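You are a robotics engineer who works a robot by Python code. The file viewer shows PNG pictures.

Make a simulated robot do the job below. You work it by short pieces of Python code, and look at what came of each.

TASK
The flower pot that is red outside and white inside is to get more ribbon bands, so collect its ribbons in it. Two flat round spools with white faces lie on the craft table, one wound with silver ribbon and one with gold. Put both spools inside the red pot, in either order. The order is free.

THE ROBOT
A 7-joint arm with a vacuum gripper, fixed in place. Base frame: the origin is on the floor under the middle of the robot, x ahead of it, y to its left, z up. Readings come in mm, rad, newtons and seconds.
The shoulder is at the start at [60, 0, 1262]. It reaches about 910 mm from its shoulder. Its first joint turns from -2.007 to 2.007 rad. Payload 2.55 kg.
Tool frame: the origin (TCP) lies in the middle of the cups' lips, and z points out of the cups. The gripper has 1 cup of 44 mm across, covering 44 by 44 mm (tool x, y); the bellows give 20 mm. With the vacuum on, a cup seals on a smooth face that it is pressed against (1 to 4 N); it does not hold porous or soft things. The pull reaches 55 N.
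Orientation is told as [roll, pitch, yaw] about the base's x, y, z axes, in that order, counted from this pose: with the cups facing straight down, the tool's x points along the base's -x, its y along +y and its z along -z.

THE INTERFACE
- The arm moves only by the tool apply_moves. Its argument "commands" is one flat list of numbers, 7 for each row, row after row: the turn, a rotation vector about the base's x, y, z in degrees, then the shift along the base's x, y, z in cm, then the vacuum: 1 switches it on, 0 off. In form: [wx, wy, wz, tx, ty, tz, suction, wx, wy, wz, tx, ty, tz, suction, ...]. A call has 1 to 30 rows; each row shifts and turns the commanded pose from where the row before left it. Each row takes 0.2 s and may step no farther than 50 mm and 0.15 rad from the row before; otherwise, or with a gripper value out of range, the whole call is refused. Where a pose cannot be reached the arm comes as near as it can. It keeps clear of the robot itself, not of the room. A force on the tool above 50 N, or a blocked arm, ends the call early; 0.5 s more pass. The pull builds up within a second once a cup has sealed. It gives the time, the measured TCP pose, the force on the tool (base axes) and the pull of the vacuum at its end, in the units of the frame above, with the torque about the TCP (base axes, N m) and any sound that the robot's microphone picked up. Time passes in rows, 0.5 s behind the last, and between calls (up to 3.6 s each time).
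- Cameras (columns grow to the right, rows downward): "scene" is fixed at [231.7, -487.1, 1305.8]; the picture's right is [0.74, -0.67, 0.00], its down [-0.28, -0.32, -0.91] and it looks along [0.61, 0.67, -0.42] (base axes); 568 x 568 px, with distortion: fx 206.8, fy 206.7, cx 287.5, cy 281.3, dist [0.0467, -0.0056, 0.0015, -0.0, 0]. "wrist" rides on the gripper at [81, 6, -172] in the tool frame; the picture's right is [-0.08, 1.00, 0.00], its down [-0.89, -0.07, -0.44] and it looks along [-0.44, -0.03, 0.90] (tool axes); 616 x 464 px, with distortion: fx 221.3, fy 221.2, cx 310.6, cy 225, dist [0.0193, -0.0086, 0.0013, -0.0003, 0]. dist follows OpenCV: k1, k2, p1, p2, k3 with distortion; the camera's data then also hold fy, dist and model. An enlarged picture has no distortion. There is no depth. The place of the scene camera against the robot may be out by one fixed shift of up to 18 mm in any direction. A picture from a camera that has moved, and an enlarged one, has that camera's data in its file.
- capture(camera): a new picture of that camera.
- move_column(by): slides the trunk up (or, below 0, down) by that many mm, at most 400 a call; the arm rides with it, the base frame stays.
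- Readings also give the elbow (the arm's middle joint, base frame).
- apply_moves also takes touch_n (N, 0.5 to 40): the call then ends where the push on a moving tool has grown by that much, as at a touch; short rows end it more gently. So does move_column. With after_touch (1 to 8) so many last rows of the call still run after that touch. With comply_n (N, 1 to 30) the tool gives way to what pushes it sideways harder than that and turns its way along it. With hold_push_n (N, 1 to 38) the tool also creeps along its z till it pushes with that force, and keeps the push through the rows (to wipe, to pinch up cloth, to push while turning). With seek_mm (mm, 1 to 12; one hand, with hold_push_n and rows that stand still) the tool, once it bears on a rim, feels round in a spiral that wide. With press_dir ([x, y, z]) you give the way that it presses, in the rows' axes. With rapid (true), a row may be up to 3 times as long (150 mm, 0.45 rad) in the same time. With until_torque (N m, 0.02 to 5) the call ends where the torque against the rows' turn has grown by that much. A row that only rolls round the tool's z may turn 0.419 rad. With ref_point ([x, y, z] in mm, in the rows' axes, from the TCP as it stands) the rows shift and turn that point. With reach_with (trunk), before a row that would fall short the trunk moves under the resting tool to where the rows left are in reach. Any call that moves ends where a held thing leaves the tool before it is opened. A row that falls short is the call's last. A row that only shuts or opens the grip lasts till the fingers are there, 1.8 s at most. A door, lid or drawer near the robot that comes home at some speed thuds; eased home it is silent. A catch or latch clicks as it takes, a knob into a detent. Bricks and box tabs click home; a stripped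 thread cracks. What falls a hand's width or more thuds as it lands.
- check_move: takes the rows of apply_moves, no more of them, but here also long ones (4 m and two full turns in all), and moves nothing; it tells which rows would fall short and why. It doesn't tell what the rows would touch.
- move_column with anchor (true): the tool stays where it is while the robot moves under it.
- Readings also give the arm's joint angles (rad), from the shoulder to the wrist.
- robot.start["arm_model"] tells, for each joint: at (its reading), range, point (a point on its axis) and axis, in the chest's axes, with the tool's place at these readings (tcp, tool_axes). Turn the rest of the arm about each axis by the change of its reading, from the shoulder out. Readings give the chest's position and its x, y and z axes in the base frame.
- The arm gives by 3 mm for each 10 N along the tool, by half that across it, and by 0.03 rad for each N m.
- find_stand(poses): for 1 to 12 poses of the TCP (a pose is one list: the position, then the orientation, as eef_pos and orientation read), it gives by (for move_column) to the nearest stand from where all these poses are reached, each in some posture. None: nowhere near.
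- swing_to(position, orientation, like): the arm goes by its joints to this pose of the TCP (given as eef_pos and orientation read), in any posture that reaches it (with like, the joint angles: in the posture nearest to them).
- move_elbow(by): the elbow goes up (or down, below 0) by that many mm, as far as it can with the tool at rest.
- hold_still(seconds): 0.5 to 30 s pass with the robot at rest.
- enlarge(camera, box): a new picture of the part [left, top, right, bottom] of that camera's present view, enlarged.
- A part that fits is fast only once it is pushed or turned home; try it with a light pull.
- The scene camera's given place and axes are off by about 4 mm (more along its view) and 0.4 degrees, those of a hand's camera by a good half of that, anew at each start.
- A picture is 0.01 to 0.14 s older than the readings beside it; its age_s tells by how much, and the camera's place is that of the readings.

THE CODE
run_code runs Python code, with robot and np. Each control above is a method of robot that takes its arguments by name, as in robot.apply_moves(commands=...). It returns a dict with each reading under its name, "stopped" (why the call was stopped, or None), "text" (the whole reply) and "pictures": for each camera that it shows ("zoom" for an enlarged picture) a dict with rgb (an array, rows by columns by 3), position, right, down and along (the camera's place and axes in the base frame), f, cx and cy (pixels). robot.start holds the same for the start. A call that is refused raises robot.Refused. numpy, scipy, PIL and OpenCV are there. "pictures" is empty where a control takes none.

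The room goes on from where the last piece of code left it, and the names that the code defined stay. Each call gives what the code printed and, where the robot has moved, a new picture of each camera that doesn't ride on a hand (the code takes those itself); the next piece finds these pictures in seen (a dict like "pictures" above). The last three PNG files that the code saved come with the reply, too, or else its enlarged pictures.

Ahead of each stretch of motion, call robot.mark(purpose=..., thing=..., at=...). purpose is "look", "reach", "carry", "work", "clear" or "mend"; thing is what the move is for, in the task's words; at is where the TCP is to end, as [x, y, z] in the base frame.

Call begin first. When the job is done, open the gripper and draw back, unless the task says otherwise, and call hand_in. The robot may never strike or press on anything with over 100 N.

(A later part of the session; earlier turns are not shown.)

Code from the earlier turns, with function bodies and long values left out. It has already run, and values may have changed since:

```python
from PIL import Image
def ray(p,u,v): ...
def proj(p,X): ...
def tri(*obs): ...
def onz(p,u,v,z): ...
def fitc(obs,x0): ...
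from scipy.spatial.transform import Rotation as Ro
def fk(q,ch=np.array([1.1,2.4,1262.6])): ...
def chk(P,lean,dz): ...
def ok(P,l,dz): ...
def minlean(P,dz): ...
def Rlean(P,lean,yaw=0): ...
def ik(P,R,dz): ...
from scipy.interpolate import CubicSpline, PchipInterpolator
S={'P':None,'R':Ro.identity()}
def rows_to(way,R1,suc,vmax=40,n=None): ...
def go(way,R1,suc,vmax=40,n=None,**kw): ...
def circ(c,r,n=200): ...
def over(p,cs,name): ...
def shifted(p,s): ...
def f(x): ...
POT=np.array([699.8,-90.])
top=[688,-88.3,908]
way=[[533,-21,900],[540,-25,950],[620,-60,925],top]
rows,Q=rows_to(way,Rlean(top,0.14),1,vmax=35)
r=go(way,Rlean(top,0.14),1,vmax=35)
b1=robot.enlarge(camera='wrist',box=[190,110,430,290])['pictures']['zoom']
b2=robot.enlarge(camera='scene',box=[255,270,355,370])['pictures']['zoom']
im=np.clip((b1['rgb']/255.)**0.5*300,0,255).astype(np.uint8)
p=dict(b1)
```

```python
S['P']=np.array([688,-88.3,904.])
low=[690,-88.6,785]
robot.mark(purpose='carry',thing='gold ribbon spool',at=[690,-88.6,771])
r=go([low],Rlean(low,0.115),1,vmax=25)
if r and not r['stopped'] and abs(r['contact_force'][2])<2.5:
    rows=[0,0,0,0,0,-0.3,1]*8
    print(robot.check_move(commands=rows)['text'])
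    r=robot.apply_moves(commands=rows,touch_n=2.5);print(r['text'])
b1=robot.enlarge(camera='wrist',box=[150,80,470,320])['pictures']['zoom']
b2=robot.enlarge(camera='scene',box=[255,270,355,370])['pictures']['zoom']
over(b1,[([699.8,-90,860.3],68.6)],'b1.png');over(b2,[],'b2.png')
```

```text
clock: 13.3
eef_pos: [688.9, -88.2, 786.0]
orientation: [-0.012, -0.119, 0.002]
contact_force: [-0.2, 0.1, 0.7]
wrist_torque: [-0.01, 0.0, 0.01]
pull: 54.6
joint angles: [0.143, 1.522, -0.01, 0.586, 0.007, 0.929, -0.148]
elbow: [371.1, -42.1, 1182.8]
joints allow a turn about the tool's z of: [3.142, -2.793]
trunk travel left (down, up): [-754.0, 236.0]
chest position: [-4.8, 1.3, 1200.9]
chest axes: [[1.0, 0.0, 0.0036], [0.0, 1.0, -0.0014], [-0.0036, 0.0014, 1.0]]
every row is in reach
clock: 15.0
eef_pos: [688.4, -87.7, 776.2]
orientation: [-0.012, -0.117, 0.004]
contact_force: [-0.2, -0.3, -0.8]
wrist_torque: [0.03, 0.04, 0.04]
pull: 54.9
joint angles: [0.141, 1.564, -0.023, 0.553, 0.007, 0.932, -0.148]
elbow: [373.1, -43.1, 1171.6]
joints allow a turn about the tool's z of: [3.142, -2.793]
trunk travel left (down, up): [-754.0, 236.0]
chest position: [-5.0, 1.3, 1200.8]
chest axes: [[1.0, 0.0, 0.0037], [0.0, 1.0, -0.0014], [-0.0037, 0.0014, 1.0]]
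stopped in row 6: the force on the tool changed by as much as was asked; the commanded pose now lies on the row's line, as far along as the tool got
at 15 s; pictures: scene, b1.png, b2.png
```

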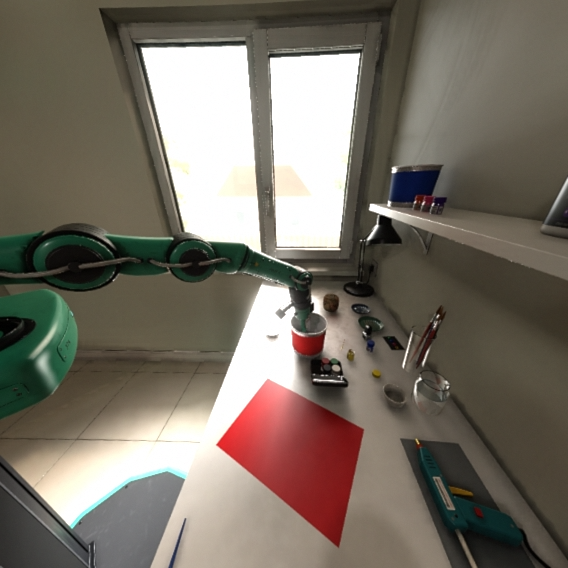

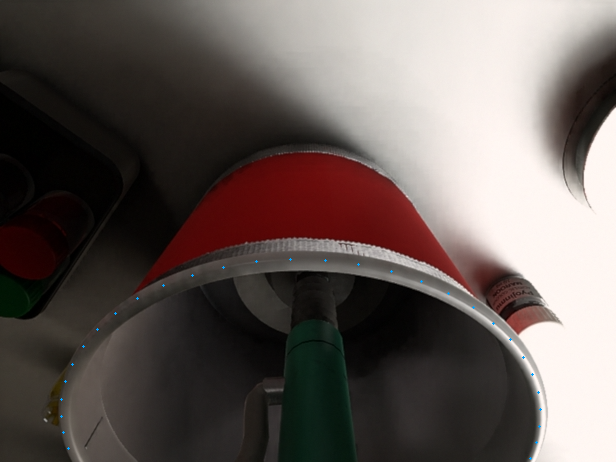

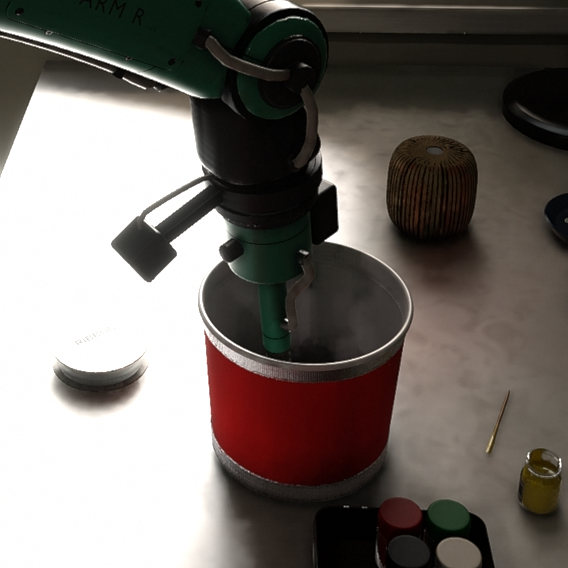

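```python
def rows_way(W,suc,vmax=35):
    """W: list of (x,y,z,lean); first is the commanded pose."""
    W=np.array(W,float)
    s=np.r_[0,np.cumsum(np.linalg.norm(np.diff(W[:,:3],axis=0),axis=1))]
    n=int(np.ceil(1.5*s[-1]/vmax));u=np.linspace(0,1,n+1);u=3*u**2-2*u**3
    Q=PchipInterpolator(s,W)(u*s[-1])
    Rs=[S['R']]+[Rlean(q,q[3]) for q in Q[1:]]
    rows=[]
    for i in range(n):
        rows+=[*np.degrees((Rs[i+1]*Rs[i].inv()).as_rotvec()),*((Q[i+1,:3]-Q[i,:3])/10),suc]
    return [float(x) for x in rows],Q,Rs[-1]
robot.mark(purpose='clear',thing='gold ribbon spool',at=[690,-88.6,772])
r=robot.apply_moves(commands=[0,0,0,0,0,0,0]*2);print(r['text'])
z0=r['eef_pos'][2]-1
W=[[690,-88.6,z0,0.115],[686,-86,850,0.125],[678,-65,895,0.125],[662,-5,903,0.08],[652,48,870,0.03],[650,63.7,815,0]]
rows,Q,R1=rows_way(W,0)
print(np.c_[Q.round(2),np.linalg.norm(Q[:,:2]-POT,axis=1).round()])
c=robot.check_move(commands=rows)['text'];print(c)
if r['pull']<2 and c.startswith('every'):
    robot.mark(purpose='reach',thing='silver ribbon spool',at=[650,63.7,815])
    r=robot.apply_moves(commands=rows);print(r['text'])
    S['P']=Q[-1,:3];S['R']=R1
    b1=robot.enlarge(camera='wrist',box=[240,130,380,235])['pictures']['zoom']
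    b2=robot.enlarge(camera='scene',box=[240,270,340,370])['pictures']['zoom']
    over(b1,[([649.8,63.7,765],36.2)],'b1.png');over(b2,[],'b2.png')
```

```text
clock: 16.9
eef_pos: [688.9, -87.8, 776.4]
orientation: [-0.014, -0.117, 0.004]
contact_force: [-0.1, -0.4, -0.6]
mean force: [-0.07, 0.02, 0.07]
wrist_torque: [-0.05, -0.02, -0.01]
pull: 0.0
joint angles: [0.141, 1.494, 0.016, 0.625, 0.005, 0.887, -0.148]
elbow: [372.2, -46.1, 1188.2]
joints allow a turn about the tool's z of: [3.142, -2.793]
trunk travel left (down, up): [-754.0, 236.0]
chest position: [1.9, 0.5, 1201.2]
chest axes: [[1.0, 0.0, -0.0017], [0.0, 1.0, -0.0008], [0.0017, 0.0008, 1.0]]
[[ 6.9000e+02 -8.8600e+01  7.7540e+02  1.2000e-01  1.0000e+01]
 [ 6.8998e+02 -8.8590e+01  7.8014e+02  1.2000e-01  1.0000e+01]
 [ 6.8972e+02 -8.8460e+01  7.9323e+02  1.2000e-01  1.0000e+01]
 [ 6.8883e+02 -8.7970e+01  8.1283e+02  1.2000e-01  1.1000e+01]
 [ 6.8711e+02 -8.6850e+01  8.3701e+02  1.2000e-01  1.3000e+01]
 [ 6.8428e+02 -8.2780e+01  8.6593e+02  1.2000e-01  1.7000e+01]
 [ 6.7874e+02 -6.7170e+01  8.9378e+02  1.2000e-01  3.1000e+01]
 [ 6.7066e+02 -3.9950e+01  9.0048e+02  1.1000e-01  5.8000e+01]
 [ 6.6216e+02 -5.7300e+00  9.0300e+02  8.0000e-02  9.2000e+01]
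 [ 6.5608e+02  2.4410e+01  8.9247e+02  5.0000e-02  1.2200e+02]
 [ 6.5226e+02  4.6240e+01  8.7266e+02  3.0000e-02  1.4400e+02]
 [ 6.5092e+02  5.6160e+01  8.5334e+02  2.0000e-02  1.5400e+02]
 [ 6.5023e+02  6.1750e+01  8.3416e+02  1.0000e-02  1.6000e+02]
 [ 6.5002e+02  6.3530e+01  8.2020e+02  0.0000e+00  1.6100e+02]
 [ 6.5000e+02  6.3700e+01  8.1500e+02 -0.0000e+00  1.6200e+02]]
every row is in reach
clock: 20.1
eef_pos: [648.6, 64.9, 814.0]
orientation: [0.0, 0.0, -0.002]
contact_force: [0.5, 0.6, 0.3]
wrist_torque: [-0.03, 0.0, 0.02]
pull: 0.0
joint angles: [-0.108, 1.283, 0.094, 0.81, 0.0, 0.953, 0.108]
elbow: [369.5, 30.9, 1240.7]
joints allow a turn about the tool's z of: [2.793, -2.967]
trunk travel left (down, up): [-754.0, 236.0]
chest position: [1.9, 1.1, 1201.4]
chest axes: [[1.0, 0.0, -0.0018], [0.0, 1.0, -0.0014], [0.0018, 0.0014, 1.0]]
at 20 s; pictures: scene, b1.png, b2.png
```

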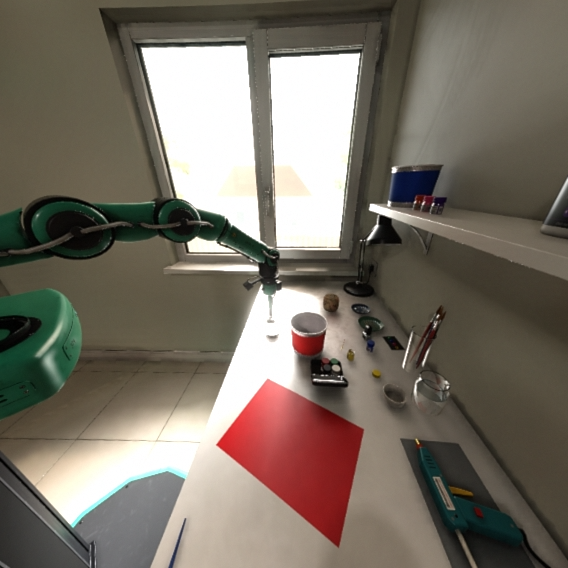

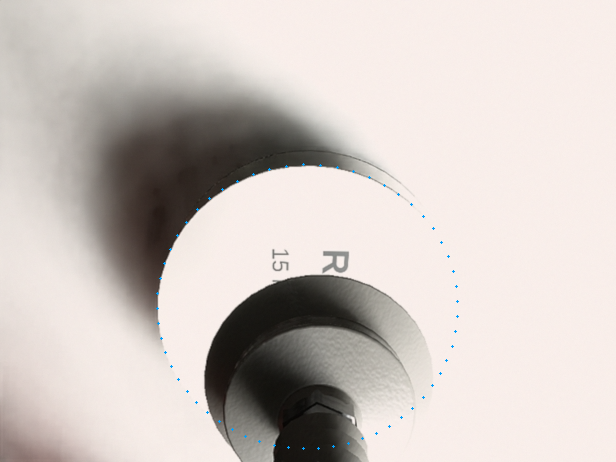

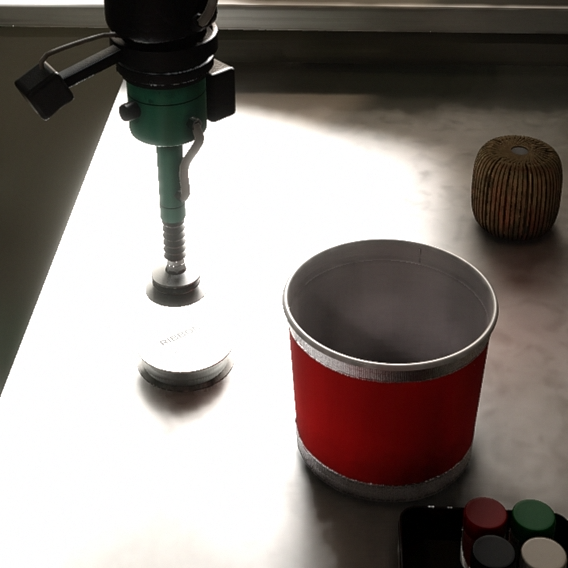

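```python
np.set_printoptions(suppress=True)
robot.mark(purpose='reach',thing='silver ribbon spool',at=[650,63.7,763])
r=go([[650.5,63.2,773]],Ro.identity(),0,vmax=22)
if r and not r['stopped']:
    r=robot.apply_moves(commands=[0,0,0,0,0,-0.3,1]*7,touch_n=3.0);print(r['text'])
b1=robot.enlarge(camera='wrist',box=[240,150,380,255])['pictures']['zoom']
over(b1,[([649.8,63.7,765],36.2)],'b1.png')
```

```text
clock: 21.1
eef_pos: [651.2, 61.4, 771.0]
orientation: [0.0, -0.002, -0.002]
contact_force: [0.7, 0.4, 0.2]
wrist_torque: [-0.02, -0.01, 0.0]
pull: 0.0
joint angles: [-0.103, 1.419, 0.072, 0.703, 0.002, 0.942, 0.103]
elbow: [372.5, 31.6, 1202.7]
joints allow a turn about the tool's z of: [2.793, -2.967]
trunk travel left (down, up): [-754.0, 236.0]
chest position: [2.0, 1.1, 1201.4]
chest axes: [[1.0, 0.0, -0.0018], [0.0, 1.0, -0.0014], [0.0018, 0.0014, 1.0]]
clock: 22.4
eef_pos: [647.4, 61.7, 767.9]
orientation: [0.0, -0.002, -0.002]
contact_force: [-0.5, -0.1, 2.2]
wrist_torque: [0.05, 0.09, -0.02]
pull: 54.8
joint angles: [-0.103, 1.457, 0.059, 0.668, 0.002, 0.958, 0.105]
elbow: [372.5, 33.0, 1193.0]
joints allow a turn about the tool's z of: [2.793, -2.967]
trunk travel left (down, up): [-754.0, 236.0]
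chest position: [-2.5, 0.6, 1202.1]
chest axes: [[1.0, 0.0001, 0.0031], [-0.0001, 1.0, -0.001], [-0.0031, 0.001, 1.0]]
stopped in row 4: the force on the tool changed by as much as was asked; the commanded pose now lies on the row's line, as far along as the tool got
at 22 s; pictures: scene, b1.png
```

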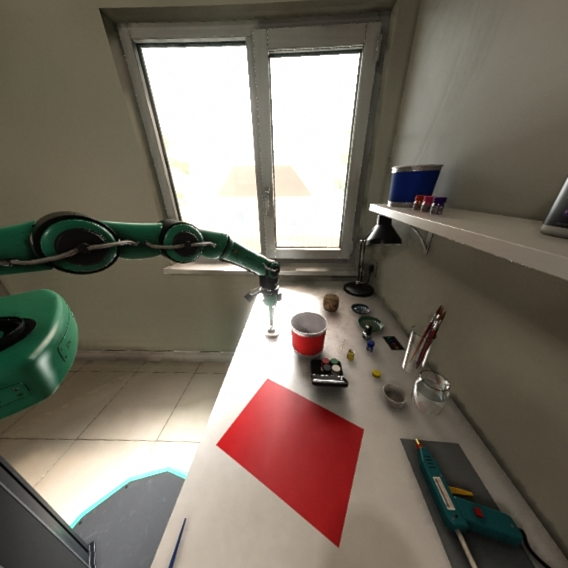

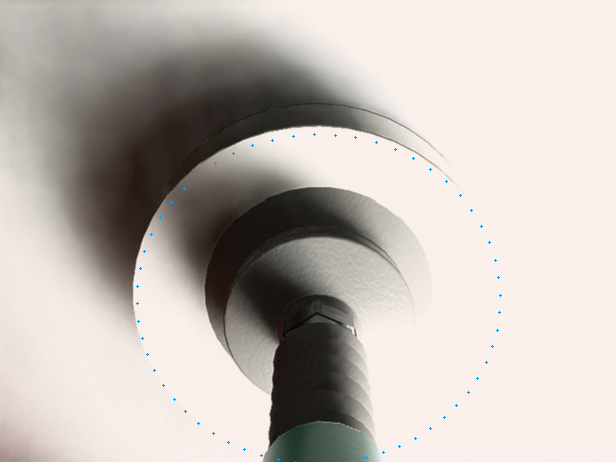

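```python
W=[[650.5,63.2,765,0],[648,62,840,0.03],[650,45,895,0.07],[665,-15,912,0.115],[688,-88.3,903,0.14]]
rows,Q,R1=rows_way(W,1)
D=np.linalg.norm(Q[:,:2]-POT,axis=1)
print(np.c_[Q.round(2),D.round()])
assert all((D>125)|(Q[:,2]>898))
c=robot.check_move(commands=rows)['text'];print(c)
if c.startswith('every'):
    robot.mark(purpose='carry',thing='silver ribbon spool',at=[688,-88.3,903])
    r=robot.apply_moves(commands=rows);print(r['text'])
    S['P']=Q[-1,:3];S['R']=R1
    b1=robot.enlarge(camera='wrist',box=[190,110,430,290])['pictures']['zoom']
    b1['rgb']=np.clip((b1['rgb']/255.)**0.6*280,0,255).astype(np.uint8)
    b2=robot.enlarge(camera='scene',box=[255,270,355,370])['pictures']['zoom']
    over(b1,[([699.8,-90,860.3],68.6),([690,-88.6,768],36)],'b1.png');over(b2,[],'b2.png')
```

```text
[[650.5   63.2  765.     0.   161.  ]
 [650.13  63.19 770.52   0.   161.  ]
 [649.27  63.11 785.66   0.01 161.  ]
 [648.42  62.8  808.25   0.01 161.  ]
 [648.01  62.12 836.12   0.03 161.  ]
 [648.54  56.71 870.71   0.05 155.  ]
 [650.36  42.75 896.84   0.07 142.  ]
 [657.65  12.2  908.57   0.1  111.  ]
 [666.66 -20.91 911.98   0.12  77.  ]
 [674.58 -47.58 910.99   0.13  49.  ]
 [681.43 -68.96 908.12   0.14  28.  ]
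 [686.22 -83.15 904.64   0.14  15.  ]
 [688.   -88.3  903.     0.14  12.  ]]
every row is in reach
clock: 25.9
eef_pos: [687.0, -89.7, 903.8]
orientation: [-0.021, -0.138, 0.005]
contact_force: [-0.4, -0.3, 0.1]
wrist_torque: [-0.04, -0.01, -0.01]
pull: 55.1
joint angles: [0.143, 1.15, 0.08, 0.819, 0.0, 0.958, -0.145]
elbow: [360.1, -43.2, 1285.0]
joints allow a turn about the tool's z of: [3.142, -2.793]
trunk travel left (down, up): [-754.0, 236.0]
chest position: [-4.7, 2.3, 1201.0]
chest axes: [[1.0, 0.0, 0.0039], [0.0, 1.0, -0.0015], [-0.0039, 0.0015, 1.0]]
at 26 s; pictures: scene, b1.png, b2.png
```

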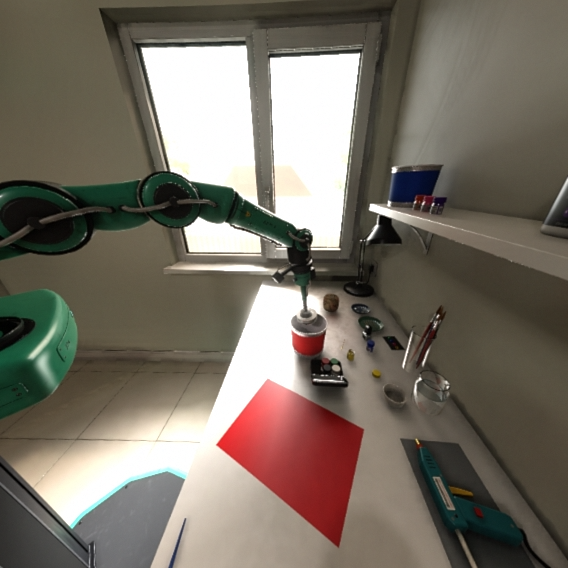

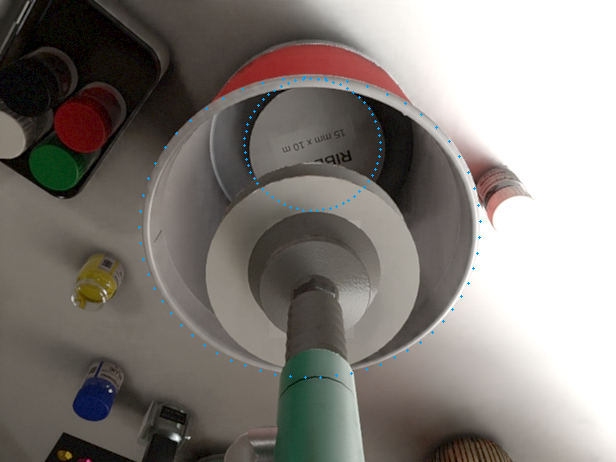

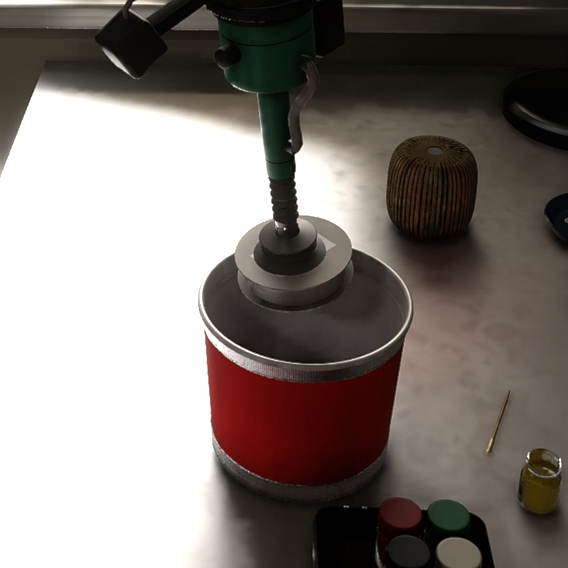

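```python
low=[690,-87.5,802]
robot.mark(purpose='carry',thing='silver ribbon spool',at=[690,-87.5,789])
r=go([low],Rlean(low,0.115),1,vmax=25)
if r and not r['stopped'] and abs(r['contact_force'][2])<2.5:
    r=robot.apply_moves(commands=[0,0,0,0,0,-0.3,1]*8,touch_n=2.5);print(r['text'])
b1=robot.enlarge(camera='wrist',box=[190,130,430,310])['pictures']['zoom']
b1['rgb']=np.clip((b1['rgb']/255.)**0.6*280,0,255).astype(np.uint8)
over(b1,[],'b1.png')
```

```text
clock: 27.8
eef_pos: [692.0, -88.0, 802.8]
orientation: [-0.012, -0.119, 0.003]
contact_force: [0.1, -0.7, -1.1]
wrist_torque: [-0.01, 0.01, 0.03]
pull: 54.9
joint angles: [0.143, 1.459, 0.033, 0.595, 0.007, 0.937, -0.148]
elbow: [373.4, -44.6, 1194.9]
joints allow a turn about the tool's z of: [3.142, -2.793]
trunk travel left (down, up): [-754.0, 236.0]
chest position: [-4.7, 2.3, 1201.0]
chest axes: [[1.0, 0.0, 0.0038], [0.0, 1.0, -0.0015], [-0.0038, 0.0015, 1.0]]
clock: 29.4
eef_pos: [692.1, -87.6, 793.4]
orientation: [-0.012, -0.118, 0.005]
contact_force: [0.2, -0.1, 0.0]
wrist_torque: [0.0, 0.01, -0.01]
pull: 55.0
joint angles: [0.141, 1.494, 0.023, 0.569, 0.007, 0.941, -0.147]
elbow: [374.6, -42.1, 1189.7]
joints allow a turn about the tool's z of: [3.142, -2.793]
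trunk travel left (down, up): [-754.0, 236.0]
chest position: [-4.6, 2.2, 1201.0]
chest axes: [[1.0, 0.0, 0.0037], [0.0, 1.0, -0.0014], [-0.0037, 0.0014, 1.0]]
stopped in row 6: the force on the tool changed by as much as was asked; the commanded pose now lies on the row's line, as far along as the tool got
at 29 s; pictures: scene, b1.png
```

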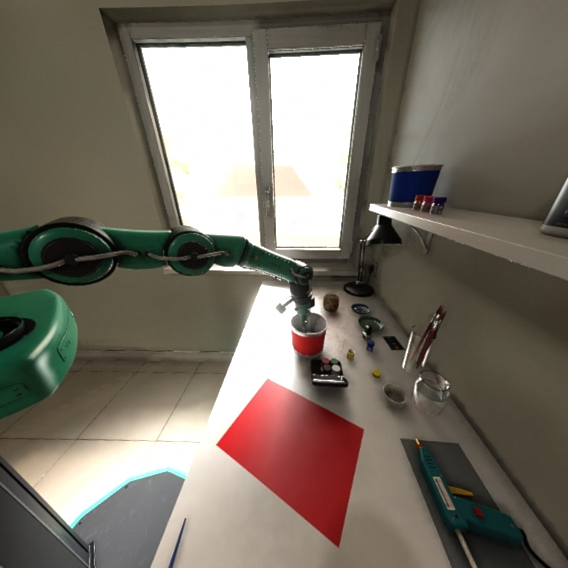

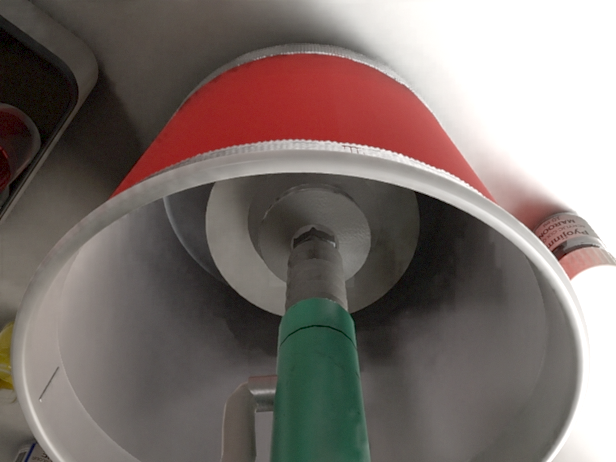

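```python
robot.mark(purpose='clear',thing='silver ribbon spool',at=[672,-86,980])
W=[[691,-87.5,792,0.115],[687,-87,880,0.13],[672,-86,980,0.17]]
rows,Q,R1=rows_way(W,0)
rows=[0,0,0,0,0,0,0]*4+rows
c=robot.check_move(commands=rows)['text'];print(c)
if c.startswith('every'):
    r=robot.apply_moves(commands=rows);print(r['text'])
    S['P']=Q[-1,:3];S['R']=R1
    b1=robot.enlarge(camera='wrist',box=[210,90,410,240])['pictures']['zoom']
    b1['rgb']=np.clip((b1['rgb']/255.)**0.6*280,0,255).astype(np.uint8)
    over(b1,[([699.8,-90,860.3],68.6),([692,-87.6,785],36)],'b1.png')
    over(robot.enlarge(camera='scene',box=[230,280,370,420])['pictures']['zoom'],[],'b2.png')
```

```text
every row is in reach
clock: 33.7
eef_pos: [671.7, -85.6, 980.8]
orientation: [-0.022, -0.163, 0.005]
contact_force: [-0.3, -0.8, 0.5]
wrist_torque: [-0.03, 0.0, 0.01]
pull: 0.2
joint angles: [0.141, 0.867, 0.134, 1.023, 0.005, 0.951, -0.145]
elbow: [329.6, -39.2, 1358.0]
joints allow a turn about the tool's z of: [3.142, -2.793]
trunk travel left (down, up): [-754.0, 236.0]
chest position: [2.0, 0.3, 1201.6]
chest axes: [[1.0, 0.0, -0.0016], [0.0, 1.0, -0.0007], [0.0016, 0.0007, 1.0]]
at 34 s; pictures: scene, b1.png, b2.png
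```

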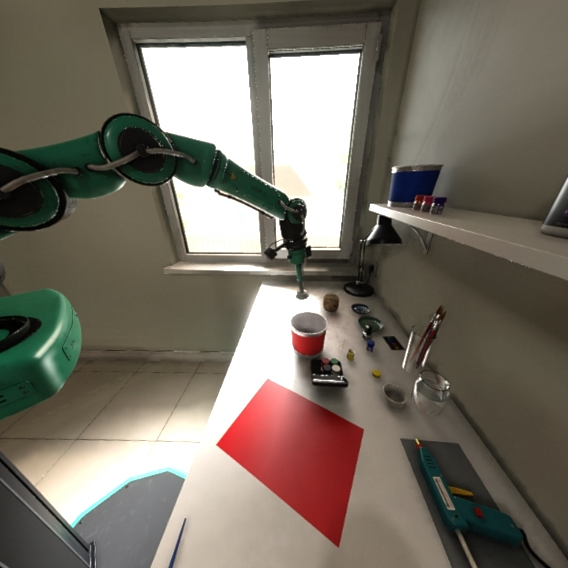

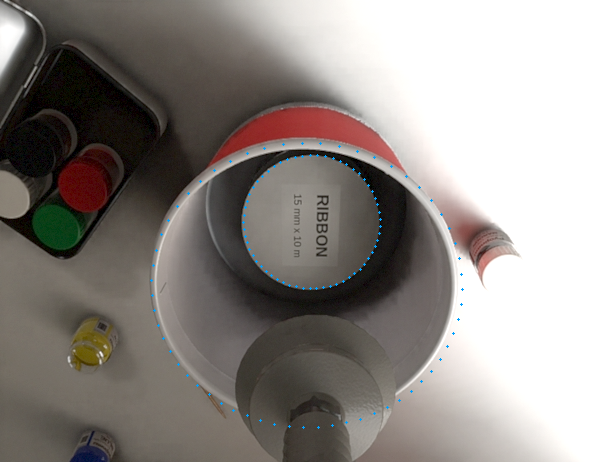

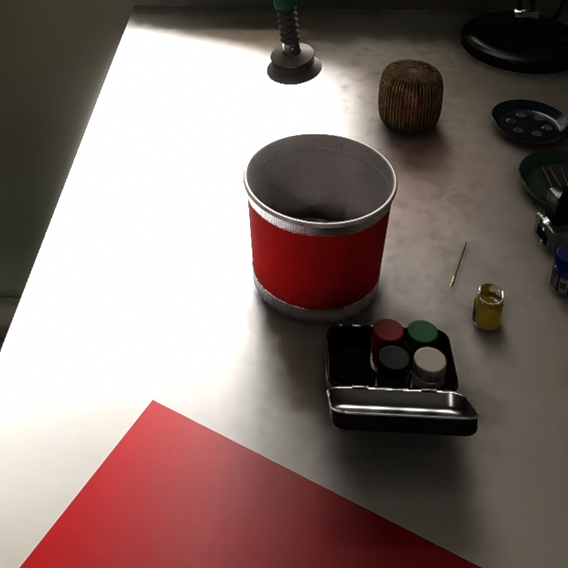

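Request:
hand_in()

```text
Handed in.
```

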